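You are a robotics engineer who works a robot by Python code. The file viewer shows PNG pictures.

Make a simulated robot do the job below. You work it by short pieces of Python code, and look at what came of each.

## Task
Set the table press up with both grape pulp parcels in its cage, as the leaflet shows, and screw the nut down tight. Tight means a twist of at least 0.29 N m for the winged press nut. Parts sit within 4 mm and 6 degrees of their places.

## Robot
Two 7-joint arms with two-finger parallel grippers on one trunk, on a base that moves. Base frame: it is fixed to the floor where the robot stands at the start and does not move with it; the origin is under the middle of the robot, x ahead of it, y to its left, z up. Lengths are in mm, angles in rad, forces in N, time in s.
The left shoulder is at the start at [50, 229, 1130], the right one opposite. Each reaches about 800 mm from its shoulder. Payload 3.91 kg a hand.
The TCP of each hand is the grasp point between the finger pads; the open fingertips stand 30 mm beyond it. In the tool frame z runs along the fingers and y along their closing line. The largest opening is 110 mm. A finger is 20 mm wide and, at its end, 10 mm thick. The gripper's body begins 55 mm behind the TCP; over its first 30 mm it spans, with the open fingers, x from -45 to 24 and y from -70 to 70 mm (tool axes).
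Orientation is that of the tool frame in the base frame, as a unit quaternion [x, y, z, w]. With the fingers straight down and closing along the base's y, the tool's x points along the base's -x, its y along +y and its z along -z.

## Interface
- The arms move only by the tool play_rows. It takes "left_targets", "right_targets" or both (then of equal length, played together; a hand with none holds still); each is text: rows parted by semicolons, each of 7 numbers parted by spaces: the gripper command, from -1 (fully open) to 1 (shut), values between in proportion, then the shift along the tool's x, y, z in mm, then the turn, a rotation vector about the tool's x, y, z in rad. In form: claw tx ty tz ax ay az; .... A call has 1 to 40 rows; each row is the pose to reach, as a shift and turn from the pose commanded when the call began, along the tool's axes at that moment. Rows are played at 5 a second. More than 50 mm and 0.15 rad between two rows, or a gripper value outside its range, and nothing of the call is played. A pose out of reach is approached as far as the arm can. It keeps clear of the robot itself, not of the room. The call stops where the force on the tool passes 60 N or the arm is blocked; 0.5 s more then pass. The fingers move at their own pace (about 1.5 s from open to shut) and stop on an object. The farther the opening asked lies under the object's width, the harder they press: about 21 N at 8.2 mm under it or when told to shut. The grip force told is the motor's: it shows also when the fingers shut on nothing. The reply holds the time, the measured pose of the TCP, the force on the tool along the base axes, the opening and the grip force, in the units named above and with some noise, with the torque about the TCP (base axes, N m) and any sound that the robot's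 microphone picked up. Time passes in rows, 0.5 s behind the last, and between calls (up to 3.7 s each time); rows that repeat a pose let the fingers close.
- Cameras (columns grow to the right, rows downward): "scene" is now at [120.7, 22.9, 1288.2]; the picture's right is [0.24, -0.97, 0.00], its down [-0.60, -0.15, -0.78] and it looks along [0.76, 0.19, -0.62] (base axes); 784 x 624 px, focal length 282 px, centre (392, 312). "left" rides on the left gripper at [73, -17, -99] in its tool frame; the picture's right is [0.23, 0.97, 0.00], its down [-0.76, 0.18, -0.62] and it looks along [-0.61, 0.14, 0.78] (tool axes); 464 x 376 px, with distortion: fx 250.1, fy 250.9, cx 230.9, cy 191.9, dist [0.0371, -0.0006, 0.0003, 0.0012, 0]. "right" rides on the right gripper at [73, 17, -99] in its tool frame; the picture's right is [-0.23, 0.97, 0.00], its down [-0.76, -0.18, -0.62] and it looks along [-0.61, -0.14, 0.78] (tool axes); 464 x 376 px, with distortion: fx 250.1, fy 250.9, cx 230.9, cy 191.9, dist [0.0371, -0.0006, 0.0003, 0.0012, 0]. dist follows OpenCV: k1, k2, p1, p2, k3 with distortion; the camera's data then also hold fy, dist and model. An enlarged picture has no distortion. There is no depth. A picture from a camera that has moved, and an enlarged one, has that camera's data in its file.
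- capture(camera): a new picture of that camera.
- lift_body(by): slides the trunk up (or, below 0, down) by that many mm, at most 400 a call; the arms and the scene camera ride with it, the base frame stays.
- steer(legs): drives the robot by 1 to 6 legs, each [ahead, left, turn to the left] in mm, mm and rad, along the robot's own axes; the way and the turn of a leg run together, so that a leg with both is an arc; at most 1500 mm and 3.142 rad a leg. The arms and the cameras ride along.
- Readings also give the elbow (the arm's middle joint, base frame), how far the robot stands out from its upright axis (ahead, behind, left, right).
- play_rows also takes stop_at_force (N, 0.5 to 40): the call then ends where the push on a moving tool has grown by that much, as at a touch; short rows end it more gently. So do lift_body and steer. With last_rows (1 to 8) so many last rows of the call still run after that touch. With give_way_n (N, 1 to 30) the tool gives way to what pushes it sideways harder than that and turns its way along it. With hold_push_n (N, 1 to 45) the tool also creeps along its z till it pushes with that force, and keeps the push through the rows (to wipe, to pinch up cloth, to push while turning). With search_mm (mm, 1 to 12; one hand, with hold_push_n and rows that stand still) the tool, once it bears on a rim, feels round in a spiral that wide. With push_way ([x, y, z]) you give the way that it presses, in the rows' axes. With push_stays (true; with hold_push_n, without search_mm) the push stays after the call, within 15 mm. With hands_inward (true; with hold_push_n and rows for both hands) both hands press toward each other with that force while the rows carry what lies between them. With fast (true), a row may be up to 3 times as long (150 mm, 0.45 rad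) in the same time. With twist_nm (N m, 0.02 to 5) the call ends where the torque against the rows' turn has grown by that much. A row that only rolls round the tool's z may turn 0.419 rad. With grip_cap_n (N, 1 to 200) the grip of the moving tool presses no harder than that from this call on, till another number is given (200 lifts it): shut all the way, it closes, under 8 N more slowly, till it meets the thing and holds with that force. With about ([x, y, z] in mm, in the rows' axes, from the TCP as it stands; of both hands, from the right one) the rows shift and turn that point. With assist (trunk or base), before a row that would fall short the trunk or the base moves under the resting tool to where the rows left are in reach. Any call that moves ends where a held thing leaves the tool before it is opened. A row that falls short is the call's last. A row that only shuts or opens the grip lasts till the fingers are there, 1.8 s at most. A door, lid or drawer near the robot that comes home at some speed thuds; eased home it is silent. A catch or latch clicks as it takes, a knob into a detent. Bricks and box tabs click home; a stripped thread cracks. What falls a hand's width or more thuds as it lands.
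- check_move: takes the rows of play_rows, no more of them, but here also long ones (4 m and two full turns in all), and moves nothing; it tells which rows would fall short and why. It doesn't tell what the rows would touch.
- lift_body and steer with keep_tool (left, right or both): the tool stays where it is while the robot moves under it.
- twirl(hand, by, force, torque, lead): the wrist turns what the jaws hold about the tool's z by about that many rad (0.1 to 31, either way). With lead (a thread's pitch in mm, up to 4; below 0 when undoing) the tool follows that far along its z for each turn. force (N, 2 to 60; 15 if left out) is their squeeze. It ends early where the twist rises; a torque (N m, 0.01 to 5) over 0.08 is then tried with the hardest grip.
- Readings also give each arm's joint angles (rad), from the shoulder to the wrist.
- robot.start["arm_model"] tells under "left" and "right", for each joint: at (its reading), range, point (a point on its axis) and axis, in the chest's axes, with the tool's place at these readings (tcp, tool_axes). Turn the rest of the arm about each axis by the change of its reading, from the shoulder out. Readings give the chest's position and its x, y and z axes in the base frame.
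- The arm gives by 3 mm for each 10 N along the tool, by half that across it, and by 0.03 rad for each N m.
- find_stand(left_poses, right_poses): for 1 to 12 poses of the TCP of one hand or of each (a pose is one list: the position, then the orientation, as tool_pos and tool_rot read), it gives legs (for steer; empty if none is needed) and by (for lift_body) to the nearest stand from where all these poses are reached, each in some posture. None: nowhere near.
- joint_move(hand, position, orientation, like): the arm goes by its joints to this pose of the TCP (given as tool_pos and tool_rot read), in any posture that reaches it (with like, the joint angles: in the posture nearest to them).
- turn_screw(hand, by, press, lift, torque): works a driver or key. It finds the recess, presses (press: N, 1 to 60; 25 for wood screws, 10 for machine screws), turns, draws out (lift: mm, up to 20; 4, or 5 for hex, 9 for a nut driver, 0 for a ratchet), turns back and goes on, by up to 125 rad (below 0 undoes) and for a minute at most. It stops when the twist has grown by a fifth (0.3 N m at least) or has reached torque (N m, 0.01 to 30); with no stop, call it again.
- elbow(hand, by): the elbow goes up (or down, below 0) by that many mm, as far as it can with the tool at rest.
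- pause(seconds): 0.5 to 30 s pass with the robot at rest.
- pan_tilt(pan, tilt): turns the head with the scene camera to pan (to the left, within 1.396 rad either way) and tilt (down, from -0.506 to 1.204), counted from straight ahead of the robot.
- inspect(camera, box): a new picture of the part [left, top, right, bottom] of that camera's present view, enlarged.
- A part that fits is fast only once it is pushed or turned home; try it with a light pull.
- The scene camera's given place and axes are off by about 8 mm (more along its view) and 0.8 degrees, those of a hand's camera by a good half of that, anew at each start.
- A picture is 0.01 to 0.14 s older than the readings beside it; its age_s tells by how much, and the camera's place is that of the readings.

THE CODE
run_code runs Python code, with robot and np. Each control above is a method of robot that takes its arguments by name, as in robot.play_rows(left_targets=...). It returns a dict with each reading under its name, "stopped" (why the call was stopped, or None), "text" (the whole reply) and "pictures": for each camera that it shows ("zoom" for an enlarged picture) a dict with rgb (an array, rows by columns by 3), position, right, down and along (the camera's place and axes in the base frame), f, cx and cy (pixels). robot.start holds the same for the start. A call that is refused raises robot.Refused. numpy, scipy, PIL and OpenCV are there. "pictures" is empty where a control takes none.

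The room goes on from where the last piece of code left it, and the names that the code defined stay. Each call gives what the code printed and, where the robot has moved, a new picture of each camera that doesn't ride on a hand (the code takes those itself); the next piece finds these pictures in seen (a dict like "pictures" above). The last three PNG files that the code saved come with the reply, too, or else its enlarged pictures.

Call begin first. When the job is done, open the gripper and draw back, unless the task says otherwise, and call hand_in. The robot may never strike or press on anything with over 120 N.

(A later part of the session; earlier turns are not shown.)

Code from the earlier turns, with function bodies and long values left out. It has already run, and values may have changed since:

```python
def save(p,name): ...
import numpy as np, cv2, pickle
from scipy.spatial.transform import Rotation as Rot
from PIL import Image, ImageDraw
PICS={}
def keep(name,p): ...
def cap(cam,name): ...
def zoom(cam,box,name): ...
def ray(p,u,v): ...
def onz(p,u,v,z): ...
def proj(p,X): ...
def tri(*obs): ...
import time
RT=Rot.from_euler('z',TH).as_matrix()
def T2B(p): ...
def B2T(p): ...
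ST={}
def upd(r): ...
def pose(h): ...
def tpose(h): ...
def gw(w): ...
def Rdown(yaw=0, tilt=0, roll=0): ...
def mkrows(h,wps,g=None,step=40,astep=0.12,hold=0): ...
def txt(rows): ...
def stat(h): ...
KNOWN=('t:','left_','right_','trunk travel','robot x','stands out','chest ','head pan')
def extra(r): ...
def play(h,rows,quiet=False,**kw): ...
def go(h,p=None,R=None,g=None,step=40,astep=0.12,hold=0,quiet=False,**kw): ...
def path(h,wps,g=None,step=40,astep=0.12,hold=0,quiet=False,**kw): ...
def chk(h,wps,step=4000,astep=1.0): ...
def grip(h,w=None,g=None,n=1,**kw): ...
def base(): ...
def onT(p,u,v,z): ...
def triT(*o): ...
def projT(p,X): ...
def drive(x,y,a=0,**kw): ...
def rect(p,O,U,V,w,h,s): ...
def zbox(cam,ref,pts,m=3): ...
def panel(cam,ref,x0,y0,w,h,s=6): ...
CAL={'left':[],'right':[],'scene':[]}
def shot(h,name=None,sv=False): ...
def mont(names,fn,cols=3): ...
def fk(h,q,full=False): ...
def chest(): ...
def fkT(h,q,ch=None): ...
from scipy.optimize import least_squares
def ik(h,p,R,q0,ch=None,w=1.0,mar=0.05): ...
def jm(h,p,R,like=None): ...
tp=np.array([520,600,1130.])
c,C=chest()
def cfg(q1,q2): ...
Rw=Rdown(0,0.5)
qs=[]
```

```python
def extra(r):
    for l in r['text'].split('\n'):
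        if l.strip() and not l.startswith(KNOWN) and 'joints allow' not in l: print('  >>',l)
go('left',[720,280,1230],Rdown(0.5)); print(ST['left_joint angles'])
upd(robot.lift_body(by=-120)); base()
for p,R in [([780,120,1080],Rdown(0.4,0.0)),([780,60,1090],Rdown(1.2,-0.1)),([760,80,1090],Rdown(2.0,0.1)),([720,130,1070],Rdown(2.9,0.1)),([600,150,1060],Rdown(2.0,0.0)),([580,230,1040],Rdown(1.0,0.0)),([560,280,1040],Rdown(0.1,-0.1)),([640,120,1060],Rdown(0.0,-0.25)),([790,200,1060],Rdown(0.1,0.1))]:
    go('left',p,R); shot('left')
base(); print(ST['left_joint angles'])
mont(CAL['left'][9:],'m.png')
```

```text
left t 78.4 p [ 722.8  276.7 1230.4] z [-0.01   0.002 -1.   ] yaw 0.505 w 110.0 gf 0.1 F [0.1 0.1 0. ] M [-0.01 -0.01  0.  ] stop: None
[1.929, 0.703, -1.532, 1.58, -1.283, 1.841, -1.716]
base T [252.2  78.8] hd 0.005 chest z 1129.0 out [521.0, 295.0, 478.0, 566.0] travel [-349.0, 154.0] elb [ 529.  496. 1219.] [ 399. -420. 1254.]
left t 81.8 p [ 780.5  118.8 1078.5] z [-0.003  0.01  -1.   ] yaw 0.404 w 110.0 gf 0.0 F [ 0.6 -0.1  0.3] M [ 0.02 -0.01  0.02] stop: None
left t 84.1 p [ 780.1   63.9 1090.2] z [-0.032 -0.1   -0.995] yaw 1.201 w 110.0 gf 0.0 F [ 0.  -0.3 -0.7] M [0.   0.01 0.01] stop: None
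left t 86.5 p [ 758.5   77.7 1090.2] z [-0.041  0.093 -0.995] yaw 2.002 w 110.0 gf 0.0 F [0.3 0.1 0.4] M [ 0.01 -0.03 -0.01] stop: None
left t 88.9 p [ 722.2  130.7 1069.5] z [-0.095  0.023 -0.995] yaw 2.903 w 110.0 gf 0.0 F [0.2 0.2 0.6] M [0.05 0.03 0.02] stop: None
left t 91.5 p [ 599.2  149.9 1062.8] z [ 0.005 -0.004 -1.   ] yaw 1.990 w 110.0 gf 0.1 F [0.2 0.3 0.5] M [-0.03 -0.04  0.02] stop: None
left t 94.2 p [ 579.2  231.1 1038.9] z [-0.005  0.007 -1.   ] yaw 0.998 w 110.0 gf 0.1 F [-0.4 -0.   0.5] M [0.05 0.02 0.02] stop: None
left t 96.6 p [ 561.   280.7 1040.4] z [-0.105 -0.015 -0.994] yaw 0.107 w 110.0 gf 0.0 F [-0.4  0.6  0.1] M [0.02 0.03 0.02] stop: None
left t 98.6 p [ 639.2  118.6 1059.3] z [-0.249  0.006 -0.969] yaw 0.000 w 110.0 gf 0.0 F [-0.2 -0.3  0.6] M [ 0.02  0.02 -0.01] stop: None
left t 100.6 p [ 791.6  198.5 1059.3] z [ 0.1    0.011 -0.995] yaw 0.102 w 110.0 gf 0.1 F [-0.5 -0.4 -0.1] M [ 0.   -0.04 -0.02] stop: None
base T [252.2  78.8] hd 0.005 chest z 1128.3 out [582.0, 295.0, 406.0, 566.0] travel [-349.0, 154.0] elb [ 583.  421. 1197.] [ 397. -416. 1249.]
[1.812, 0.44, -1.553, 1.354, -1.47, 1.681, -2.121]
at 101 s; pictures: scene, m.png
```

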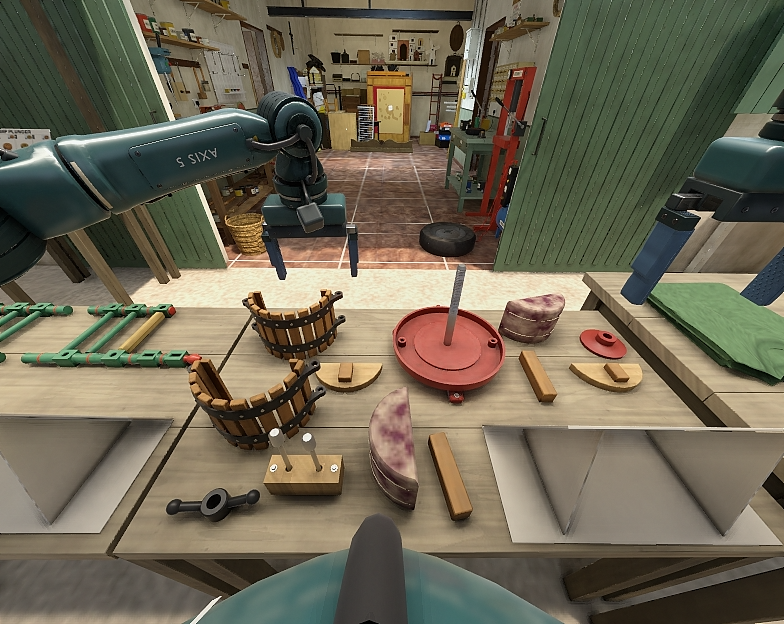

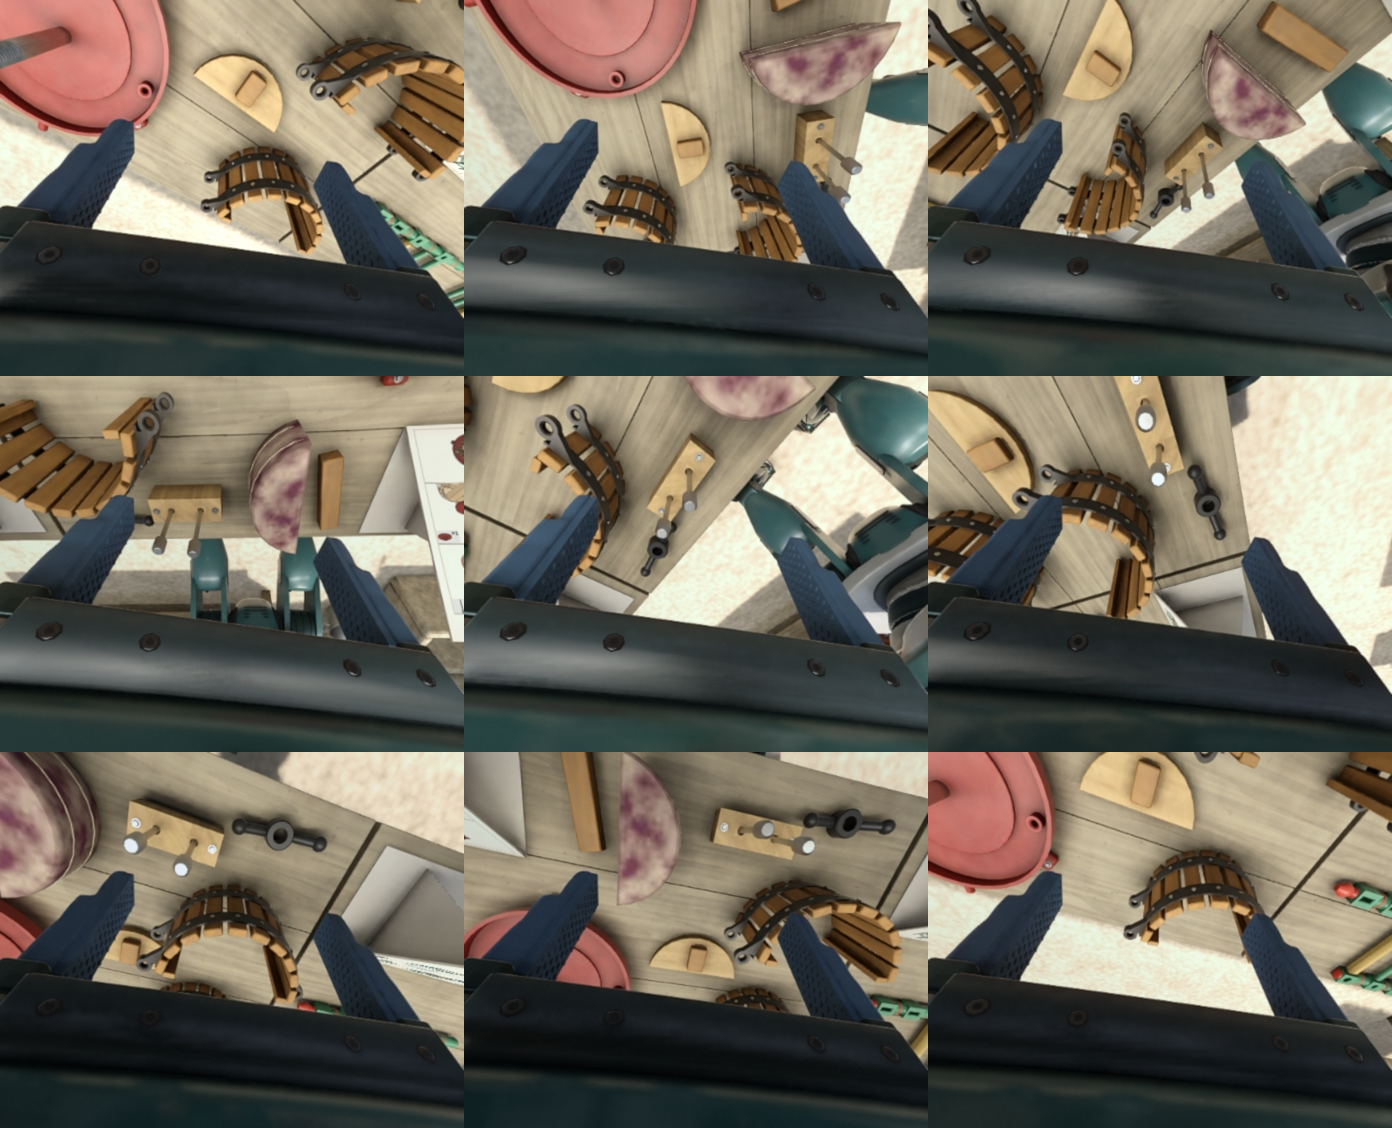

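```python
keep('s4',seen['scene']); CAL['scene']=['s2','s3','s4']
CAL['right']=[n for n in CAL['right'] if n.startswith('rc')]+['r1','r2','r3']
mL=np.full((376,464),255,np.uint8)
cv2.fillPoly(mL,[np.array([[0,200],[70,140],[110,112],[142,115],[140,165],[100,225],[335,252],[305,185],[322,153],[345,158],[390,205],[425,255],[464,270],[464,376],[0,376]],np.int32)],0)
mR=np.full((376,464),255,np.uint8)
cv2.fillPoly(mR,[np.array([[0,290],[30,268],[80,200],[130,162],[152,162],[166,195],[138,258],[375,230],[332,168],[333,120],[362,115],[410,145],[464,205],[464,376],[0,376]],np.int32)],0)
sift=cv2.SIFT_create(contrastThreshold=0.01)
def feats(n,cam):
    p=PICS[n]; g=cv2.cvtColor(p['rgb'],cv2.COLOR_RGB2GRAY)
    m={'left':mL,'right':mR}.get(cam)
    if m is None: m=np.zeros(g.shape,np.uint8); m[280:560]=255
    # rectified view
    s=1.0; O=[460,-560,762]; 
    jj,ii=np.meshgrid(np.arange(1300),np.arange(600))
    X=np.stack([460+ii.ravel()*1.,-560+jj.ravel()*1.,np.full(ii.size,775.)],1)
    XB=(RT@X.T).T; front=((XB-p['position'])@p['along'])>100
    uv=proj(p,XB); uv[~front]=-10; uv=np.clip(uv,-10,2000).astype(np.float32).reshape(600,1300,2)
    gr=cv2.remap(g,uv[...,0],uv[...,1],cv2.INTER_CUBIC); mr=cv2.remap(m,uv[...,0],uv[...,1],cv2.INTER_NEAREST)
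    mr=cv2.erode(mr,np.ones((9,9),np.uint8))
    k,d=sift.detectAndCompute(gr,mr)
    pts=np.array([x.pt for x in k])-0.25
    Xk=np.stack([460+pts[:,1],-560+pts[:,0],np.full(len(pts),775.)],1)
    return projT(p,Xk),d
names=[(n,c) for c in CAL for n in CAL[c]]
F={n:feats(n,c) for n,c in names}
def camrays(p,uv):
    fx=p['f']; fy=p.get('fy',fx); uv=np.array(uv,float).reshape(-1,2)
    if p.get('dist') is not None:
        K=np.array([[fx,0,p['cx']],[0,fy,p['cy']],[0,0,1.]]); xy=cv2.undistortPoints(uv.reshape(-1,1,2),K,np.array(p['dist'],float)).reshape(-1,2)
    else: xy=(uv-[p['cx'],p['cy']])/fx
    d=np.c_[xy,np.ones(len(xy))]; return d/np.linalg.norm(d,axis=1)[:,None]
def axes(p):
    A=np.array([p['right'],p['down'],p['along']],float).T; u,s,vt=np.linalg.svd(A); return u@vt
bf=cv2.BFMatcher(); M=[]
ci={'left':0,'right':1,'scene':2}
for i,(a,ca) in enumerate(names):
    for j,(b,cb) in enumerate(names[:i]):
        pa,pb=PICS[a],PICS[b]
        if np.linalg.norm(pa['position']-pb['position'])<30: continue
        ms=[m for m,n2 in bf.knnMatch(F[a][1],F[b][1],k=2) if m.distance<0.75*n2.distance]
        if not ms: continue
        da=camrays(pa,F[a][0][[m.queryIdx for m in ms]]); db=camrays(pb,F[b][0][[m.trainIdx for m in ms]])
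        for x,y in zip(da,db):
            u=axes(pa)@x; v=axes(pb)@y; w=pb['position']-pa['position']
            t=np.linalg.lstsq(np.c_[u,-v],w,rcond=None)[0]; X=pa['position']+u*t[0]; Y=pb['position']+v*t[1]
            if np.linalg.norm(X-Y)<15 and 720<X[2]<1020: M.append((i,j,x,y,X))
print(len(M)); 
from collections import Counter
print(Counter((names[m[0]][1],names[m[1]][1]) for m in M))
```

```text
19694
Counter({('left', 'left'): 5763, ('right', 'right'): 5161, ('right', 'left'): 3294, ('scene', 'left'): 2137, ('scene', 'scene'): 1828, ('scene', 'right'): 1511})
at 101 s; pictures: s4.png
```

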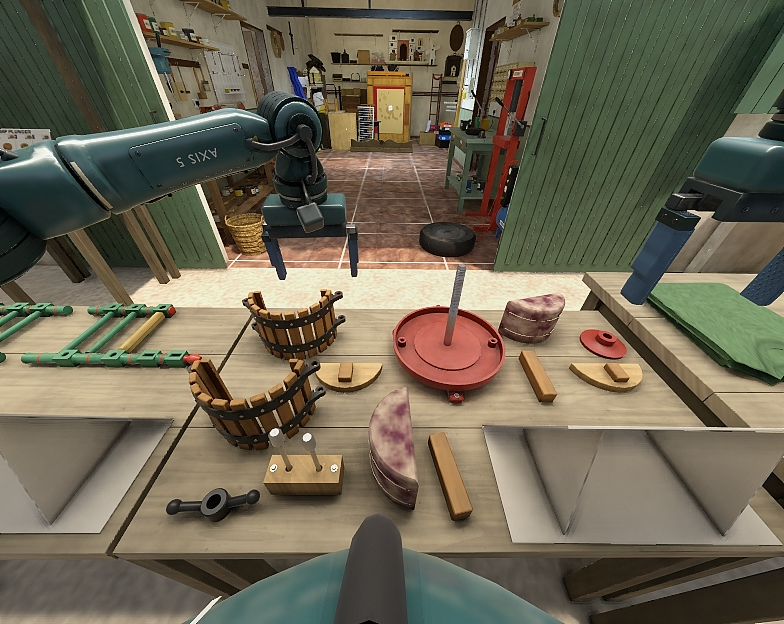

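```python
I=np.array([m[0] for m in M]);J=np.array([m[1] for m in M]);DA=np.array([m[2] for m in M]);DB=np.array([m[3] for m in M])
AX=np.array([axes(PICS[n]) for n,c in names]); PO=np.array([PICS[n]['position'] for n,c in names]); CI=np.array([ci[c] for n,c in names])
def geo(x):
    x=x.reshape(3,6); dR=Rot.from_rotvec(x[:,:3]/1000).as_matrix()
    A=AX@dR[CI]; P=PO+np.einsum('nij,nj->ni',AX,x[CI,3:])
    u=np.einsum('nij,nj->ni',A[I],DA); v=np.einsum('nij,nj->ni',A[J],DB); w=P[J]-P[I]
    b=(u*v).sum(1); du=(u*w).sum(1); dv=(v*w).sum(1); t=(du-b*dv)/(1-b*b); s=(b*du-dv)/(1-b*b)
    X=P[I]+u*t[:,None]; Y=P[J]+v*s[:,None]; n=np.cross(u,v); n/=np.linalg.norm(n,axis=1)[:,None]
    return ((X-Y)*n).sum(1)/np.hypot(t,s)*250,(X+Y)/2,np.sqrt(1-b*b)
def res(x,Z=None):
    e,X,sn=geo(x[:18]); out=[e]
    if Z is not None: out.append((X[Z,2]-x[18])*sn[Z]*0.4)
    return np.concatenate(out+[x[:18]*0.05])
s=least_squares(res,np.zeros(18),loss='cauchy',f_scale=0.4); print(s.x.reshape(3,6))
e0=geo(np.zeros(18))[0]; e,X,sn=geo(s.x); print(np.median(abs(e0)),np.median(abs(e)))
g=(abs(e)<0.6)&(sn>0.25); h,ed=np.histogram(X[g,2],bins=np.arange(745,800,1.)); print(dict(zip(ed,h)))
zt=ed[h.argmax()]+.5
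Z=g&(abs(X[:,2]-zt)<3)
s2=least_squares(res,np.r_[s.x,zt],loss='cauchy',f_scale=0.4,args=(Z,)); print(s2.x[:18].reshape(3,6),s2.x[18])
e,X,sn=geo(s2.x[:18]); XT=(RT.T@X[Z].T).T; print(np.linalg.lstsq(np.c_[np.ones(Z.sum()),XT[:,0]-750,XT[:,1]],XT[:,2],rcond=None)[0],XT[:,2].std())
print([(names[k][0],round(float(np.median(abs(e[(I==k)|(J==k)]))),2)) for k in range(len(names))])
```

```text
[[ -7.776   1.2    10.916  -0.448  -1.337  -0.737]
 [ -6.626  -3.13    3.626  -4.759  -5.03    0.346]
 [ -2.314   8.576 -14.243   3.681   0.132  -0.93 ]]
1.139586712417812 0.3076999838144565
{np.float64(745.0): np.int64(56), np.float64(746.0): np.int64(25), np.float64(747.0): np.int64(15), np.float64(748.0): np.int64(16), np.float64(749.0): np.int64(10), np.float64(750.0): np.int64(6), np.float64(751.0): np.int64(10), np.float64(752.0): np.int64(9), np.float64(753.0): np.int64(4), np.float64(754.0): np.int64(6), np.float64(755.0): np.int64(8), np.float64(756.0): np.int64(14), np.float64(757.0): np.int64(12), np.float64(758.0): np.int64(21), np.float64(759.0): np.int64(18), np.float64(760.0): np.int64(17), np.float64(761.0): np.int64(13), np.float64(762.0): np.int64(12), np.float64(763.0): np.int64(17), np.float64(764.0): np.int64(15), np.float64(765.0): np.int64(11), np.float64(766.0): np.int64(12), np.float64(767.0): np.int64(11), np.float64(768.0): np.int64(15), np.float64(769.0): np.int64(14), np.float64(770.0): np.int64(18), np.float64(771.0): np.int64(25), np.float64(772.0): np.int64(11), np.float64(773.0): np.int64(13), np.float64(774.0): np.int64(10), np.float64(775.0): np.int64(11), np.float64(776.0): np.int64(6), np.float64(777.0): np.int64(6), np.float64(778.0): np.int64(8), np.float64(779.0): np.int64(5), np.float64(780.0): np.int64(13), np.float64(781.0): np.int64(9), np.float64(782.0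): np.int64(3), np.float64(783.0): np.int64(9), np.float64(784.0): np.int64(4), np.float64(785.0): np.int64(12), np.float64(786.0): np.int64(12), np.float64(787.0): np.int64(14), np.float64(788.0): np.int64(14), np.float64(789.0): np.int64(25), np.float64(790.0): np.int64(23), np.float64(791.0): np.int64(15), np.float64(792.0): np.int64(17), np.float64(793.0): np.int64(6), np.float64(794.0): np.int64(7), np.float64(795.0): np.int64(13), np.float64(796.0): np.int64(9), np.float64(797.0): np.int64(6), np.float64(798.0): np.int64(3)}
[[ -7.718   1.217  10.904  -0.454  -1.298  -0.75 ]
 [ -6.495  -3.099   3.655  -4.783  -4.957   0.341]
 [ -2.342   8.56  -14.33    3.673   0.077  -0.936]] 743.779679680167
[744.043  -0.      0.   ] 1.333796585479505
[('lc0', 0.29), ('lc1', 0.28), ('lc2', 0.61), ('lc3', 0.55), ('lc4', 0.35), ('lc5', 0.45), ('lc6', 0.38), ('lc7', 0.44), ('lc8', 0.37), ('lc9', 0.36), ('lc10', 0.3), ('lc11', 0.44), ('lc12', 0.33), ('lc13', 0.44), ('lc14', 0.4), ('lc15', 0.32), ('lc16', 0.28), ('lc17', 0.35), ('rc0', 0.36), ('rc1', 0.35), ('rc2', 0.26), ('rc3', 0.33), ('rc4', 0.36), ('rc5', 0.3), ('rc6', 0.34), ('rc7', 0.26), ('rc8', 0.27), ('r1', 0.24), ('r2', 0.24), ('r3', 0.53), ('s2', 0.19), ('s3', 0.18), ('s4', 0.18)]
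at 101 s; pictures: none, as the robot has not moved
```

```python
h,ed=np.histogram(X[g,2],bins=np.arange(730,756,1.)); print([(int(a),int(b)) for a,b in zip(ed,h)])
NP=len(names)
def geo2(x,y):
    x=x.reshape(3,6)[CI]+y.reshape(NP,6); dR=Rot.from_rotvec(x[:,:3]/1000).as_matrix()
    A=AX@dR; P=PO+np.einsum('nij,nj->ni',AX,x[:,3:])
    u=np.einsum('nij,nj->ni',A[Is],DAs); v=np.einsum('nij,nj->ni',A[Js],DBs); w=P[Js]-P[Is]
    b=(u*v).sum(1); du=(u*w).sum(1); dv=(v*w).sum(1); t=(du-b*dv)/(1-b*b); s=(b*du-dv)/(1-b*b)
    X=P[Is]+u*t[:,None]; Y=P[Js]+v*s[:,None]; n=np.cross(u,v); n/=np.linalg.norm(n,axis=1)[:,None]
    return ((X-Y)*n).sum(1)/np.hypot(t,s)*250,(X+Y)/2,np.sqrt(1-b*b)
sel=np.where((abs(e)<1.5)&(sn>0.15))[0]; sel=np.random.RandomState(0).choice(sel,min(9000,len(sel)),replace=False)
Is,Js,DAs,DBs=I[sel],J[sel],DA[sel],DB[sel]; zt=ed[h.argmax()]+.5; Zs=abs(X[sel,2]-zt)<3
def rho(e,c=0.4): return np.sign(e)*c*np.sqrt(np.log1p((e/c)**2))
def res2(z):
    e,X,sn=geo2(z[:18],z[19:])
    return np.concatenate([rho(e)/0.5,rho((X[Zs,2]-z[18])*sn[Zs]*0.4)/0.5,z[:18]/8,(z[19:].reshape(NP,6)/[1,1,1,.3,.3,.3]).ravel()])
t0=time.time(); s3=least_squares(res2,np.r_[s2.x[:18],zt,np.zeros(NP*6)],max_nfev=12); print(time.time()-t0)
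print(s3.x[:18].reshape(3,6),s3.x[18]); Y=s3.x[19:].reshape(NP,6); print(Y.std(0),abs(Y).max(0)); print(np.median(abs(geo2(s3.x[:18],s3.x[19:])[0])))
Cv=np.linalg.inv(s3.jac.T@s3.jac); print(np.sqrt(np.diag(Cv))[:19])
```

```text
[(730, 29), (731, 36), (732, 42), (733, 61), (734, 138), (735, 217), (736, 382), (737, 693), (738, 843), (739, 927), (740, 720), (741, 493), (742, 310), (743, 148), (744, 97), (745, 57), (746, 25), (747, 15), (748, 16), (749, 10), (750, 6), (751, 9), (752, 10), (753, 4), (754, 7)]
22.257843255996704
[[ -9.799   0.917  11.294  -0.448  -2.291  -0.656]
 [ -6.222  -2.722   4.512  -4.977  -5.006   0.209]
 [ -2.093   8.974 -13.024   3.675   0.727  -0.331]] 738.9368766342884
[0.799 0.879 0.63  0.182 0.264 0.231] [1.752 2.069 1.245 0.49  0.606 0.52 ]
0.11274054626426065
[0.479 0.504 0.445 0.18  0.555 0.69  0.527 0.505 0.477 0.204 0.594 0.663 0.828 0.765 0.662 0.378 0.86  0.565 0.913]
at 101 s; pictures: none, as the robot has not moved
```

```python
COR=s3.x[:18].reshape(3,6).copy(); ZT=739.5
def fix(p,cam,y=None):
    if p.get('fixed'): return p
    x=COR[ci[cam]]+(0 if y is None else y); A=axes(p); q=dict(p)
    q['position']=np.array(p['position'])+A@x[3:]; A=A@Rot.from_rotvec(x[:3]/1000).as_matrix()
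    q['right'],q['down'],q['along']=A.T; q['fixed']=True; return q
for k,(n,c) in enumerate(names): PICS[n]=fix(PICS[n],c,Y[k])
a=robot.capture(camera='left')['pictures']['left']; b=robot.inspect(camera='left',box=[150,60,340,214])['pictures']['zoom']
print({k:v for k,v in a.items() if k!='rgb'}); print({k:v for k,v in b.items() if k!='rgb'})
Image.fromarray(b['rgb']).save('a.png')
```

```text
{'position': array([ 665.7,  307.4, 1151.8]), 'right': array([-0.5  ,  0.866, -0.025]), 'down': array([0.612, 0.374, 0.698]), 'along': array([ 0.613,  0.333, -0.716]), 'f': 250.1, 'cx': 230.9, 'cy': 191.9, 'fy': 250.9, 'dist': array([ 0.037, -0.001,  0.   ,  0.001,  0.   ]), 'model': 'radial', 'age_s': 0.116}
{'position': array([ 665.7,  307.4, 1151.8]), 'right': array([-0.5  ,  0.866, -0.025]), 'down': array([0.612, 0.374, 0.698]), 'along': array([ 0.613,  0.333, -0.716]), 'f': 614.6, 'cx': 198.2, 'cy': 322.9, 'age_s': 0.116}
at 101 s; pictures: a.png
```

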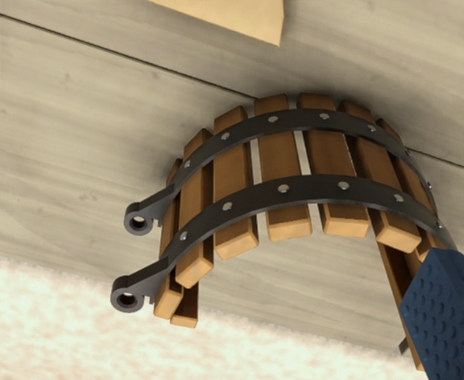

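```python
def cap(cam,name,sv=True):
    p=fix(robot.capture(camera=cam)['pictures'][cam],cam); PICS[name]=p
    if sv: Image.fromarray(p['rgb']).save(name+'.png')
    return p
def zoom(cam,box,name,sv=True):
    p=fix(robot.inspect(camera=cam,box=[int(b) for b in box])['pictures']['zoom'],cam); PICS[name]=p
    if sv: Image.fromarray(p['rgb']).save(name+'.png')
    return p
def hi(cam,name,box=None,sc=3,sv=True):
    W,H=(784,624) if cam=='scene' else (464,376)
    f0,cx0,cy0=(281.8,392,312) if cam=='scene' else (250.1,230.9,191.9)
    l,t,r,b=box or (0,0,W,H if cam=='scene' else 270)
    tw,th=W/sc,H/sc; nx=max(1,int(np.ceil((r-l-8)/(tw-8)))); ny=max(1,int(np.ceil((b-t-8)/(th-8))))
    w,h=int((r-l)*sc),int((b-t)*sc); out=np.zeros((h,w,3),np.float32); ws=np.zeros((h,w,1),np.float32)
    f=f0*sc; cx=(cx0-l)*sc; cy=(cy0-t)*sc; jj,ii=np.meshgrid(np.arange(w,dtype=np.float32),np.arange(h,dtype=np.float32))
    ps=[]
    for y0 in (np.linspace(t,b-th,ny) if ny>1 else [max(0,min(H-th,(t+b-th)/2))]):
        for x0 in (np.linspace(l,r-tw,nx) if nx>1 else [max(0,min(W-tw,(l+r-tw)/2))]):
            p=fix(robot.inspect(camera=cam,box=[int(x0),int(y0),int(x0+tw),int(y0+th)])['pictures']['zoom'],cam); ps.append(p)
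            u=((jj-cx)/f*p['f']+p['cx']).astype(np.float32); v=((ii-cy)/f*p['f']+p['cy']).astype(np.float32); hh,ww=p['rgb'].shape[:2]
            wt=np.clip(np.minimum(np.minimum(u,ww-1-u),np.minimum(v,hh-1-v)),0,15)[...,None]
            out+=cv2.remap(p['rgb'],u,v,cv2.INTER_CUBIC).astype(np.float32)*wt; ws+=wt
    q={k:np.mean([p[k] for p in ps],0) for k in('position','right','down','along')}
    q.update(f=f,cx=cx,cy=cy,fixed=True,rgb=np.clip(out/np.maximum(ws,1e-6),0,255).astype(np.uint8)); PICS[name]=q
    if sv: Image.fromarray(q['rgb']).save(name+'.png')
    return q
def top(p,z,x0,x1,y0,y1,s=4,grid=10,fn=None):
    # up = +x, left = +y  (as the robot sees it)
    im=rect(p,[x1,y1,z],[0,-1,0],[-1,0,0],y1-y0,x1-x0,s).copy()
    if grid:
        ov=im.copy()
        for x in np.arange(np.ceil(x0/grid)*grid,x1,grid):
            r=int(round((x1-x)*s)); cv2.line(ov,(0,r),(im.shape[1],r),(0,255,255) if x%50==0 else (255,255,255),1)
        for y in np.arange(np.ceil(y0/grid)*grid,y1,grid):
            c=int(round((y1-y)*s)); cv2.line(ov,(c,0),(c,im.shape[0]),(0,255,255) if y%50==0 else (255,255,255),1)
        im=cv2.addWeighted(im,0.75,ov,0.25,0)
        for x in np.arange(np.ceil(x0/50)*50,x1,50): cv2.putText(im,'%d'%x,(2,int((x1-x)*s)-2),0,0.45,(0,0,255),1)
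        for y in np.arange(np.ceil(y0/50)*50,y1,50): cv2.putText(im,'%d'%y,(int((y1-y)*s)+2,12),0,0.45,(0,0,255),1)
    if fn: Image.fromarray(im).save(fn)
    return im
def settle(): upd(robot.pause(seconds=0.5))
t0=time.time()
go('left',[690,330,1030],Rdown(0,-0.25)); settle(); hi('left','A1',(60,0,420,260))
go('left',[760,330,1030],Rdown(3.0,0.0)); settle(); hi('left','A2',(0,0,400,260))
print(time.time()-t0)
```

```text
left t 102.6 p [ 690.3  331.9 1029.3] z [-0.244 -0.01  -0.97 ] yaw -0.004 w 110.0 gf 0.0 F [-0.  -0.6  1.3] M [-0.02  0.02 -0.01] stop: None
left t 108.6 p [ 759.7  329.4 1030.7] z [-0.005  0.007 -1.   ] yaw 3.003 w 110.0 gf 0.0 F [-0.1 -0.1  0.3] M [-0.01  0.02  0.01] stop: None
26.750138998031616
at 109 s; pictures: scene, A1.png, A2.png
```

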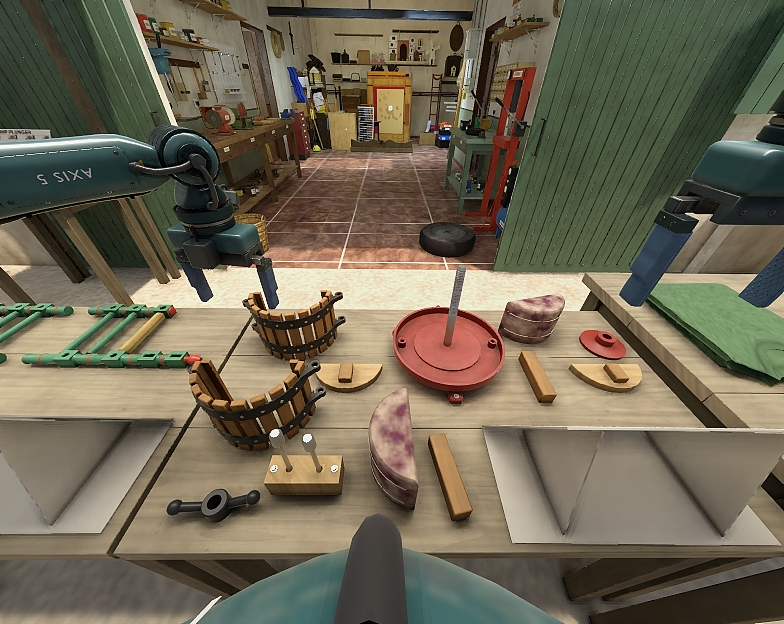

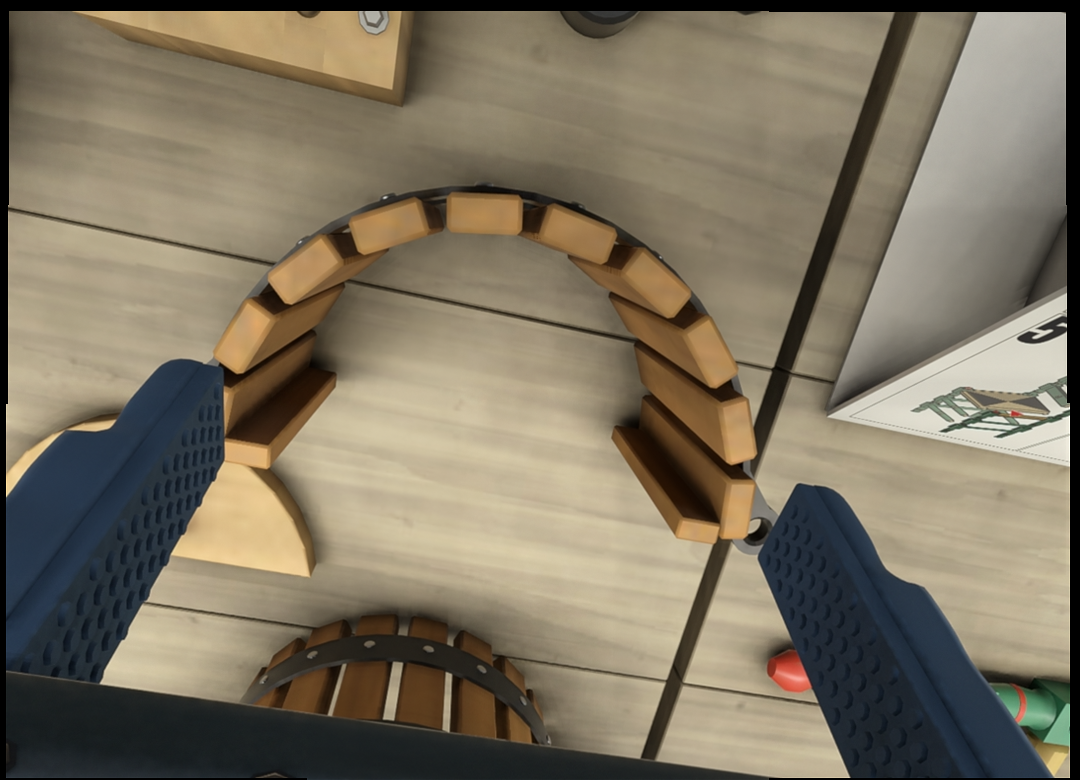

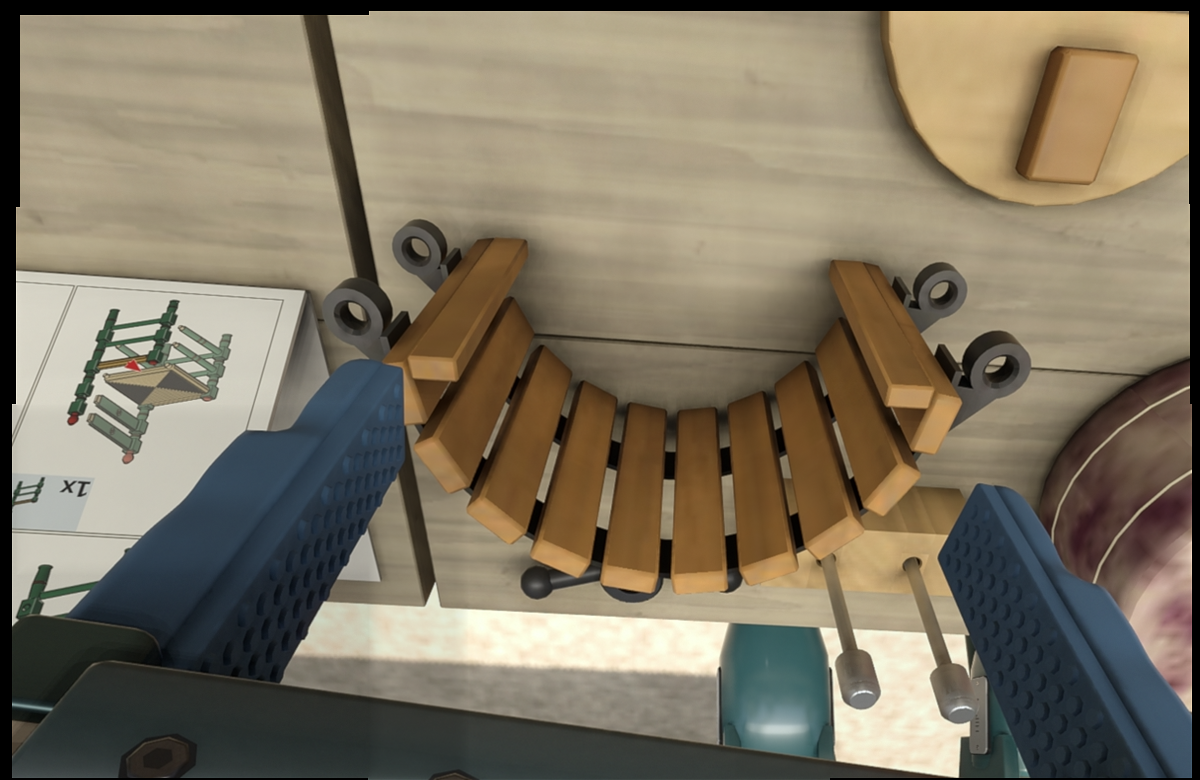

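```python
a1={2:(243,337),3:(305,268),4:(388,226),5:(485,214),6:(577,235),7:(656,281),8:(710,350),9:(738,429)}
a2={9:(440,467),8:(493,522),7:(560,560),6:(629,581),5:(699,583),4:(770,569),3:(835,538),2:(892,489)}
S=[]
for k in a1:
    X,e=triT(('A1',*a1[k]),('A2',*a2[k])); print(k,X,e); S.append(X)
S=np.array(S)
def circfit(P):
    P=np.array(P)[:,:2]; s=np.linalg.lstsq(np.c_[2*P,np.ones(len(P))],(P**2).sum(1),rcond=None)[0]; c=s[:2]; r=np.sqrt(s[2]+c@c); return c,r,np.linalg.norm(P-c,axis=1)-r
c,r,e=circfit(S); print(c,r,e); print(np.degrees(np.arctan2(S[:,1]-c[1],-(S[:,0]-c[0]))))
print('finL',triT(('A1',697,531),('A2',433,369)),'finR',triT(('A1',247,453),('A2',911,397)))
go('left',[780,250,1000],Rdown(1.9,-0.1)); settle(); hi('left','A3',(0,0,464,260))
```

```text
2 [687.843 250.031 888.892] [0.0, 0.0]
3 [663.366 267.077 888.657] [0.1, 0.1]
4 [646.29  290.61  889.356] [0.0, 0.0]
5 [636.885 318.904 889.621] [0.1, 0.1]
6 [636.676 347.766 890.672] [0.2, 0.2]
7 [644.333 376.007 889.077] [0.2, 0.2]
8 [661.154 400.809 888.598] [0.9, 0.9]
9 [684.648 418.524 888.665] [0.4, 0.4]
[730.974 335.113] 95.5850087495281 [-0.195  0.331  0.081 -0.11  -0.442  0.222  0.283 -0.172]
[-63.118 -45.181 -27.723  -9.774   7.642  25.267  43.257  60.953]
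finL (array([723.623, 415.533, 889.77 ]), [0.2, 0.2]) finR (array([725.713, 253.417, 889.765]), [0.5, 0.5])
left t 111.5 p [780.4 249.7 999.2] z [ 0.035 -0.094 -0.995] yaw 1.900 w 110.0 gf 0.1 F [-0.8  0.1  0.6] M [-0.02  0.    0.  ] stop: None
at 112 s; pictures: scene, A3.png
```

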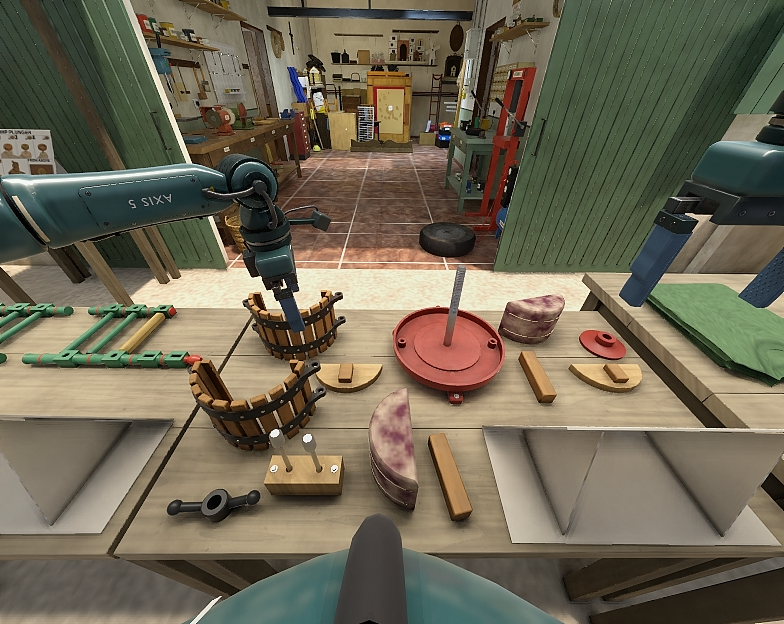

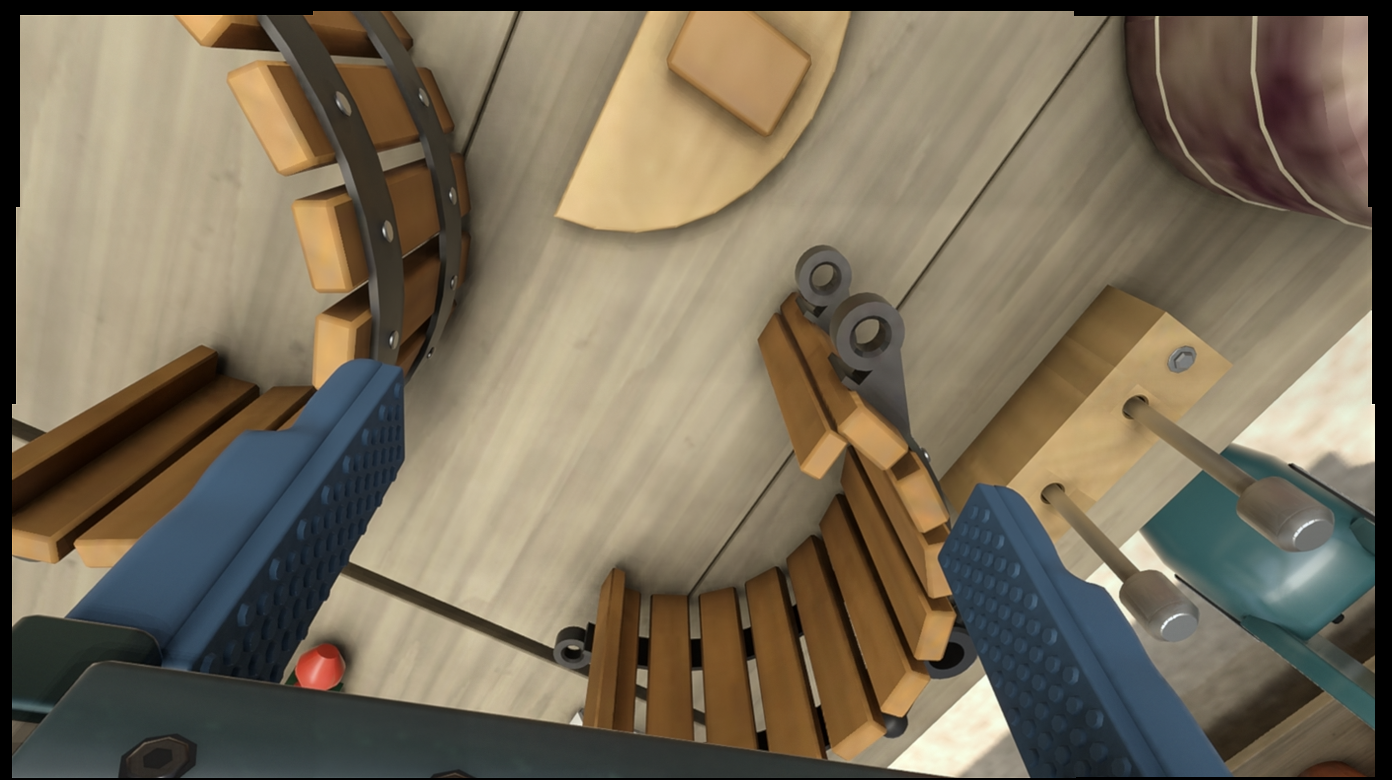

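```python
print('eye R up',triT(('A2',997,368),('A3',868,336)))
print('eye R lo',triT(('A2',941,293),('A3',823,280)))
print('eye L lo',triT(('A2',415,247),('A3',571,652)))
print('eye L up',triT(('A2',353,316),('A1',757,533)))
print('pinR top',triT(('A2',959,710),('A3',1311,533)),'pinL top',triT(('A2',862,696),('A3',1179,626)))
print('holeR',triT(('A2',911,565),('A3',1135,407)),'holeL',triT(('A2',826,559),('A3',1053,493)))
print('board corner',triT(('A1',311,575),('A3',555,216)))
top('A1',889.5,610,770,200,470,s=4,fn='a.png');top('A2',889.5,610,770,200,470,s=4,fn='b.png');top('A3',873,690,760,190,280,s=8,grid=5,fn='c.png');
```

```text
eye R up (array([732.357, 219.718, 874.14 ]), [0.4, 0.4])
eye R lo (array([732.847, 220.151, 797.157]), [0.4, 0.4])
eye L lo (array([729.667, 451.41 , 781.252]), [0.1, 0.1])
eye L up (array([728.757, 450.767, 862.341]), [0.2, 0.2])
pinR top (array([573.998, 191.5  , 896.389]), [0.3, 0.3]) pinL top (array([581.628, 239.596, 897.754]), [0.3, 0.3])
holeR (array([578.161, 191.218, 790.494]), [0.7, 0.7]) holeL (array([578.552, 240.848, 790.965]), [0.3, 0.3])
board corner (array([834.379, 261.38 , 756.884]), [0.5, 0.5])
at 112 s; pictures: a.png, b.png, c.png
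```

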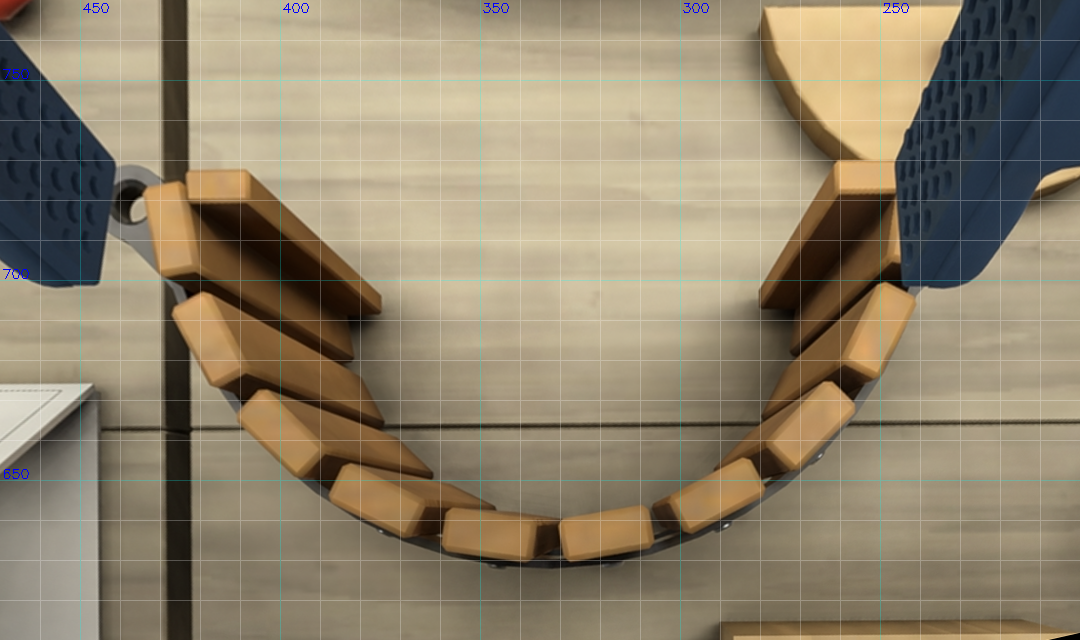

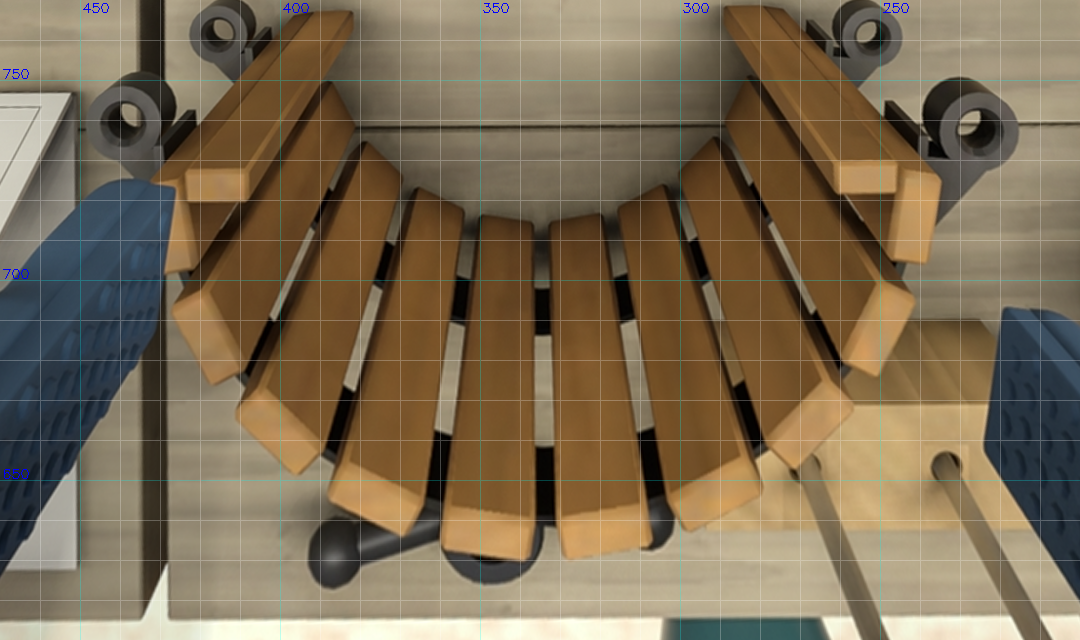

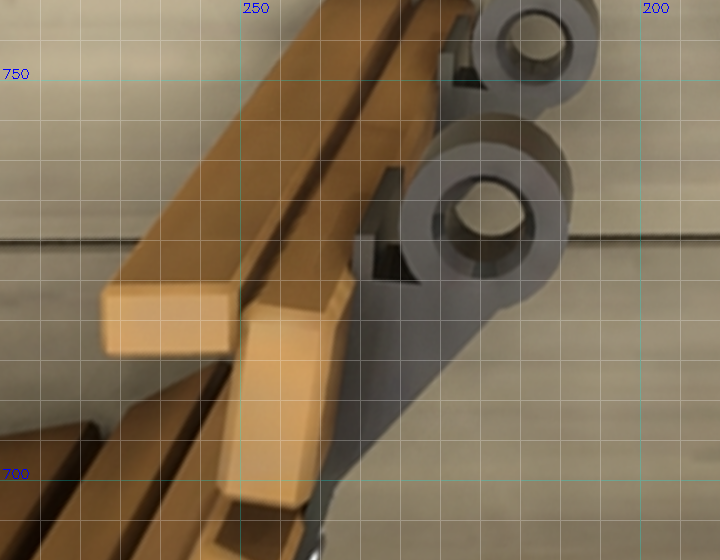

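```python
go('left',[850,320,1020],Rdown(1.2,0.0)); settle(); hi('left','B1',(0,0,300,260))
go('left',[860,330,1030],Rdown(0,0.05)); settle(); hi('left','B2',(100,40,400,260))
go('left',[700,330,1100],Rdown(0.5,0.0))
go('right',[800,-100,1070],Rdown(1.0,0.0)); settle(); hi('right','P1',(60,0,360,260))
```

```text
left t 113.5 p [ 849.6  319.6 1019.9] z [-0.001 -0.007 -1.   ] yaw 1.199 w 110.0 gf 0.0 F [ 0.   0.1 -0.2] M [-0.03  0.01  0.02] stop: None
left t 116.6 p [ 859.8  330.9 1029.6] z [ 0.049  0.003 -0.999] yaw -0.009 w 110.0 gf 0.0 F [ 0.5 -0.9 -0.6] M [-0.01  0.04 -0.02] stop: None
left t 118.6 p [ 700.   326.4 1099.1] z [ 0.  0. -1.] yaw 0.507 w 110.0 gf 0.0 F [-0.1  0.5  0.6] M [-0.02 -0.01  0.  ] stop: None
right t 120.8 p [ 800.2 -101.3 1067.6] z [-0.002 -0.005 -1.   ] yaw 1.001 w 110.2 gf 0.1 F [ 0.2 -0.6 -0.4] M [-0.   -0.01 -0.01] stop: None
at 121 s; pictures: scene, B1.png, B2.png, P1.png
```

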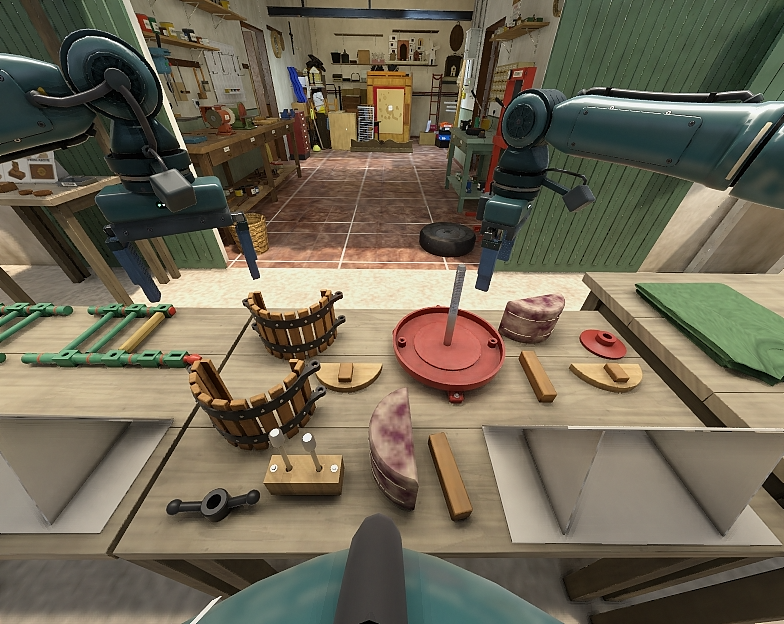

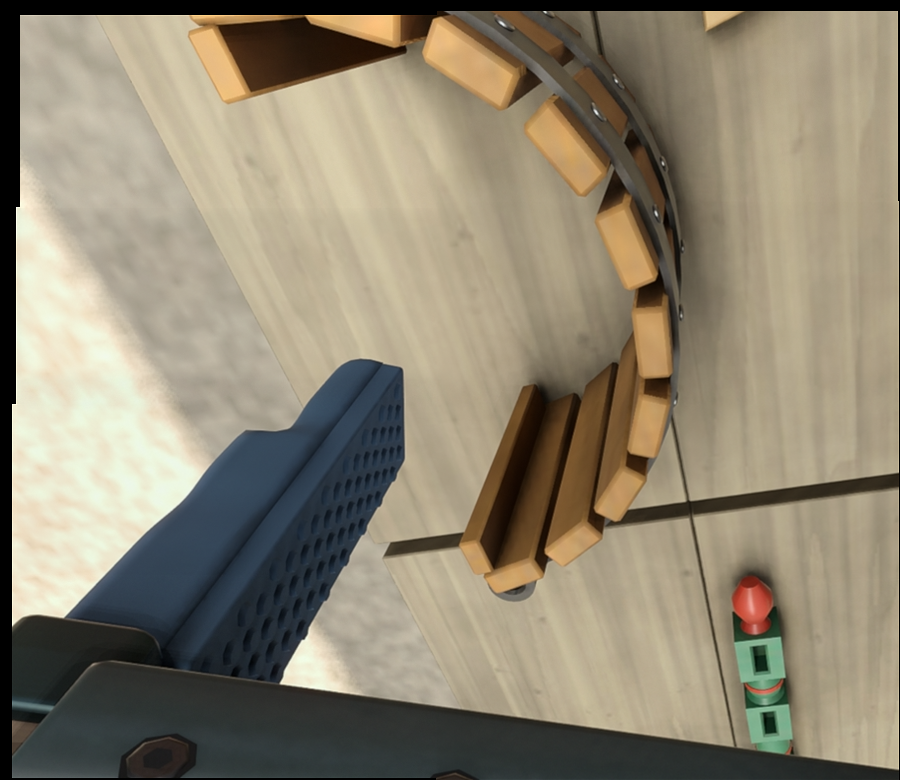

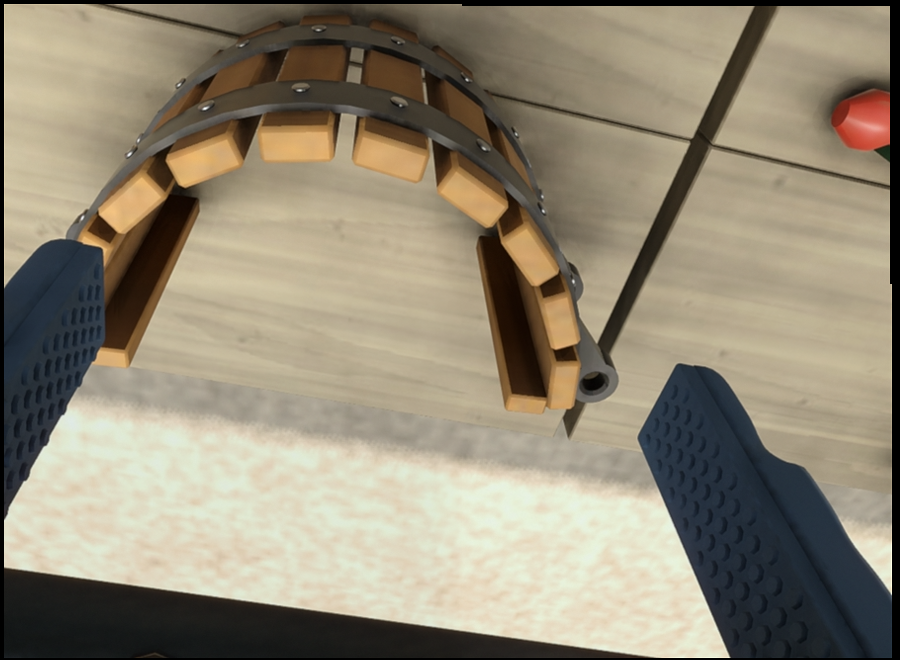

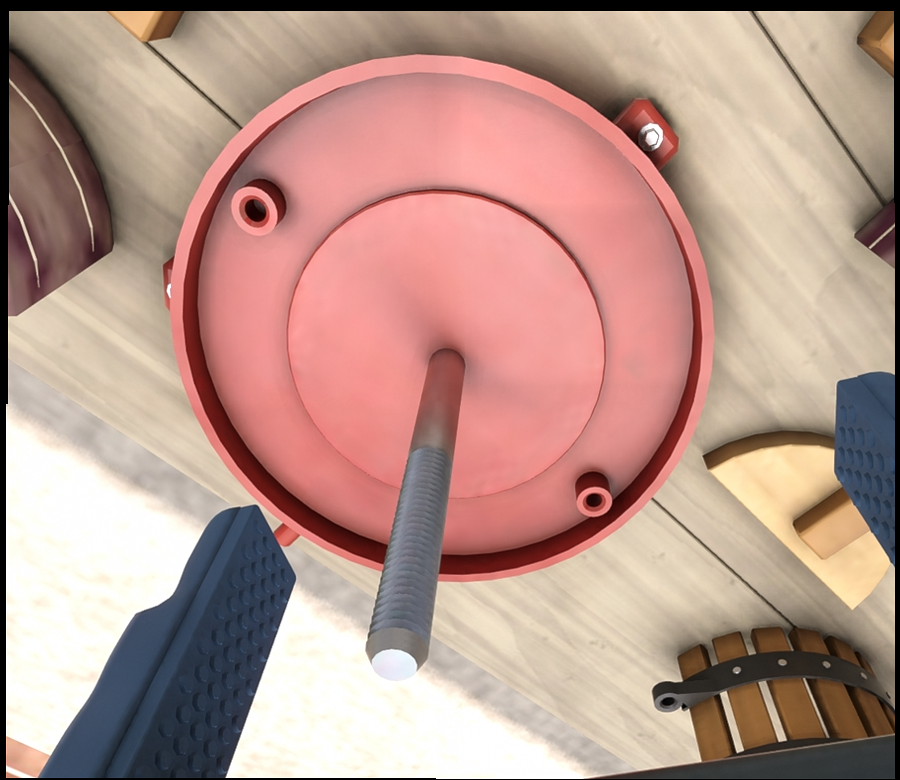

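```python
go('right',[800,0,1070],Rdown(-0.5,0.0)); settle(); hi('right','P2',(60,0,380,260))
go('right',[790,-60,1060],Rdown(0.2,-0.2)); settle(); hi('right','P3',(0,40,340,260))
go('right',[820,-260,1040],Rdown(-0.5,0.0)); settle(); hi('right','Q1',(0,0,464,260)); base()
```

```text
right t 124.2 p [ 801.6    1.3 1072.4] z [-0.001  0.004 -1.   ] yaw -0.504 w 110.2 gf 0.0 F [ 0.3  1.4 -0.6] M [-0.02  0.02  0.01] stop: None
right t 126.5 p [ 790.7  -58.3 1062. ] z [-0.193 -0.036 -0.981] yaw 0.199 w 110.2 gf 0.1 F [-0.  -0.2  0.9] M [ 0.03 -0.01  0.03] stop: None
right t 128.8 p [ 820.3 -261.2 1037.6] z [-0.003 -0.001 -1.   ] yaw -0.502 w 110.2 gf 0.1 F [-0.4  0.3  0.3] M [-0.01 -0.02 -0.05] stop: None
base T [252.3  78.8] hd 0.005 chest z 1127.4 out [617.0, 295.0, 519.0, 485.0] travel [-349.0, 154.0] elb [ 494.  534. 1218.] [ 527. -336. 1229.]
at 129 s; pictures: scene, P2.png, P3.png, Q1.png
```

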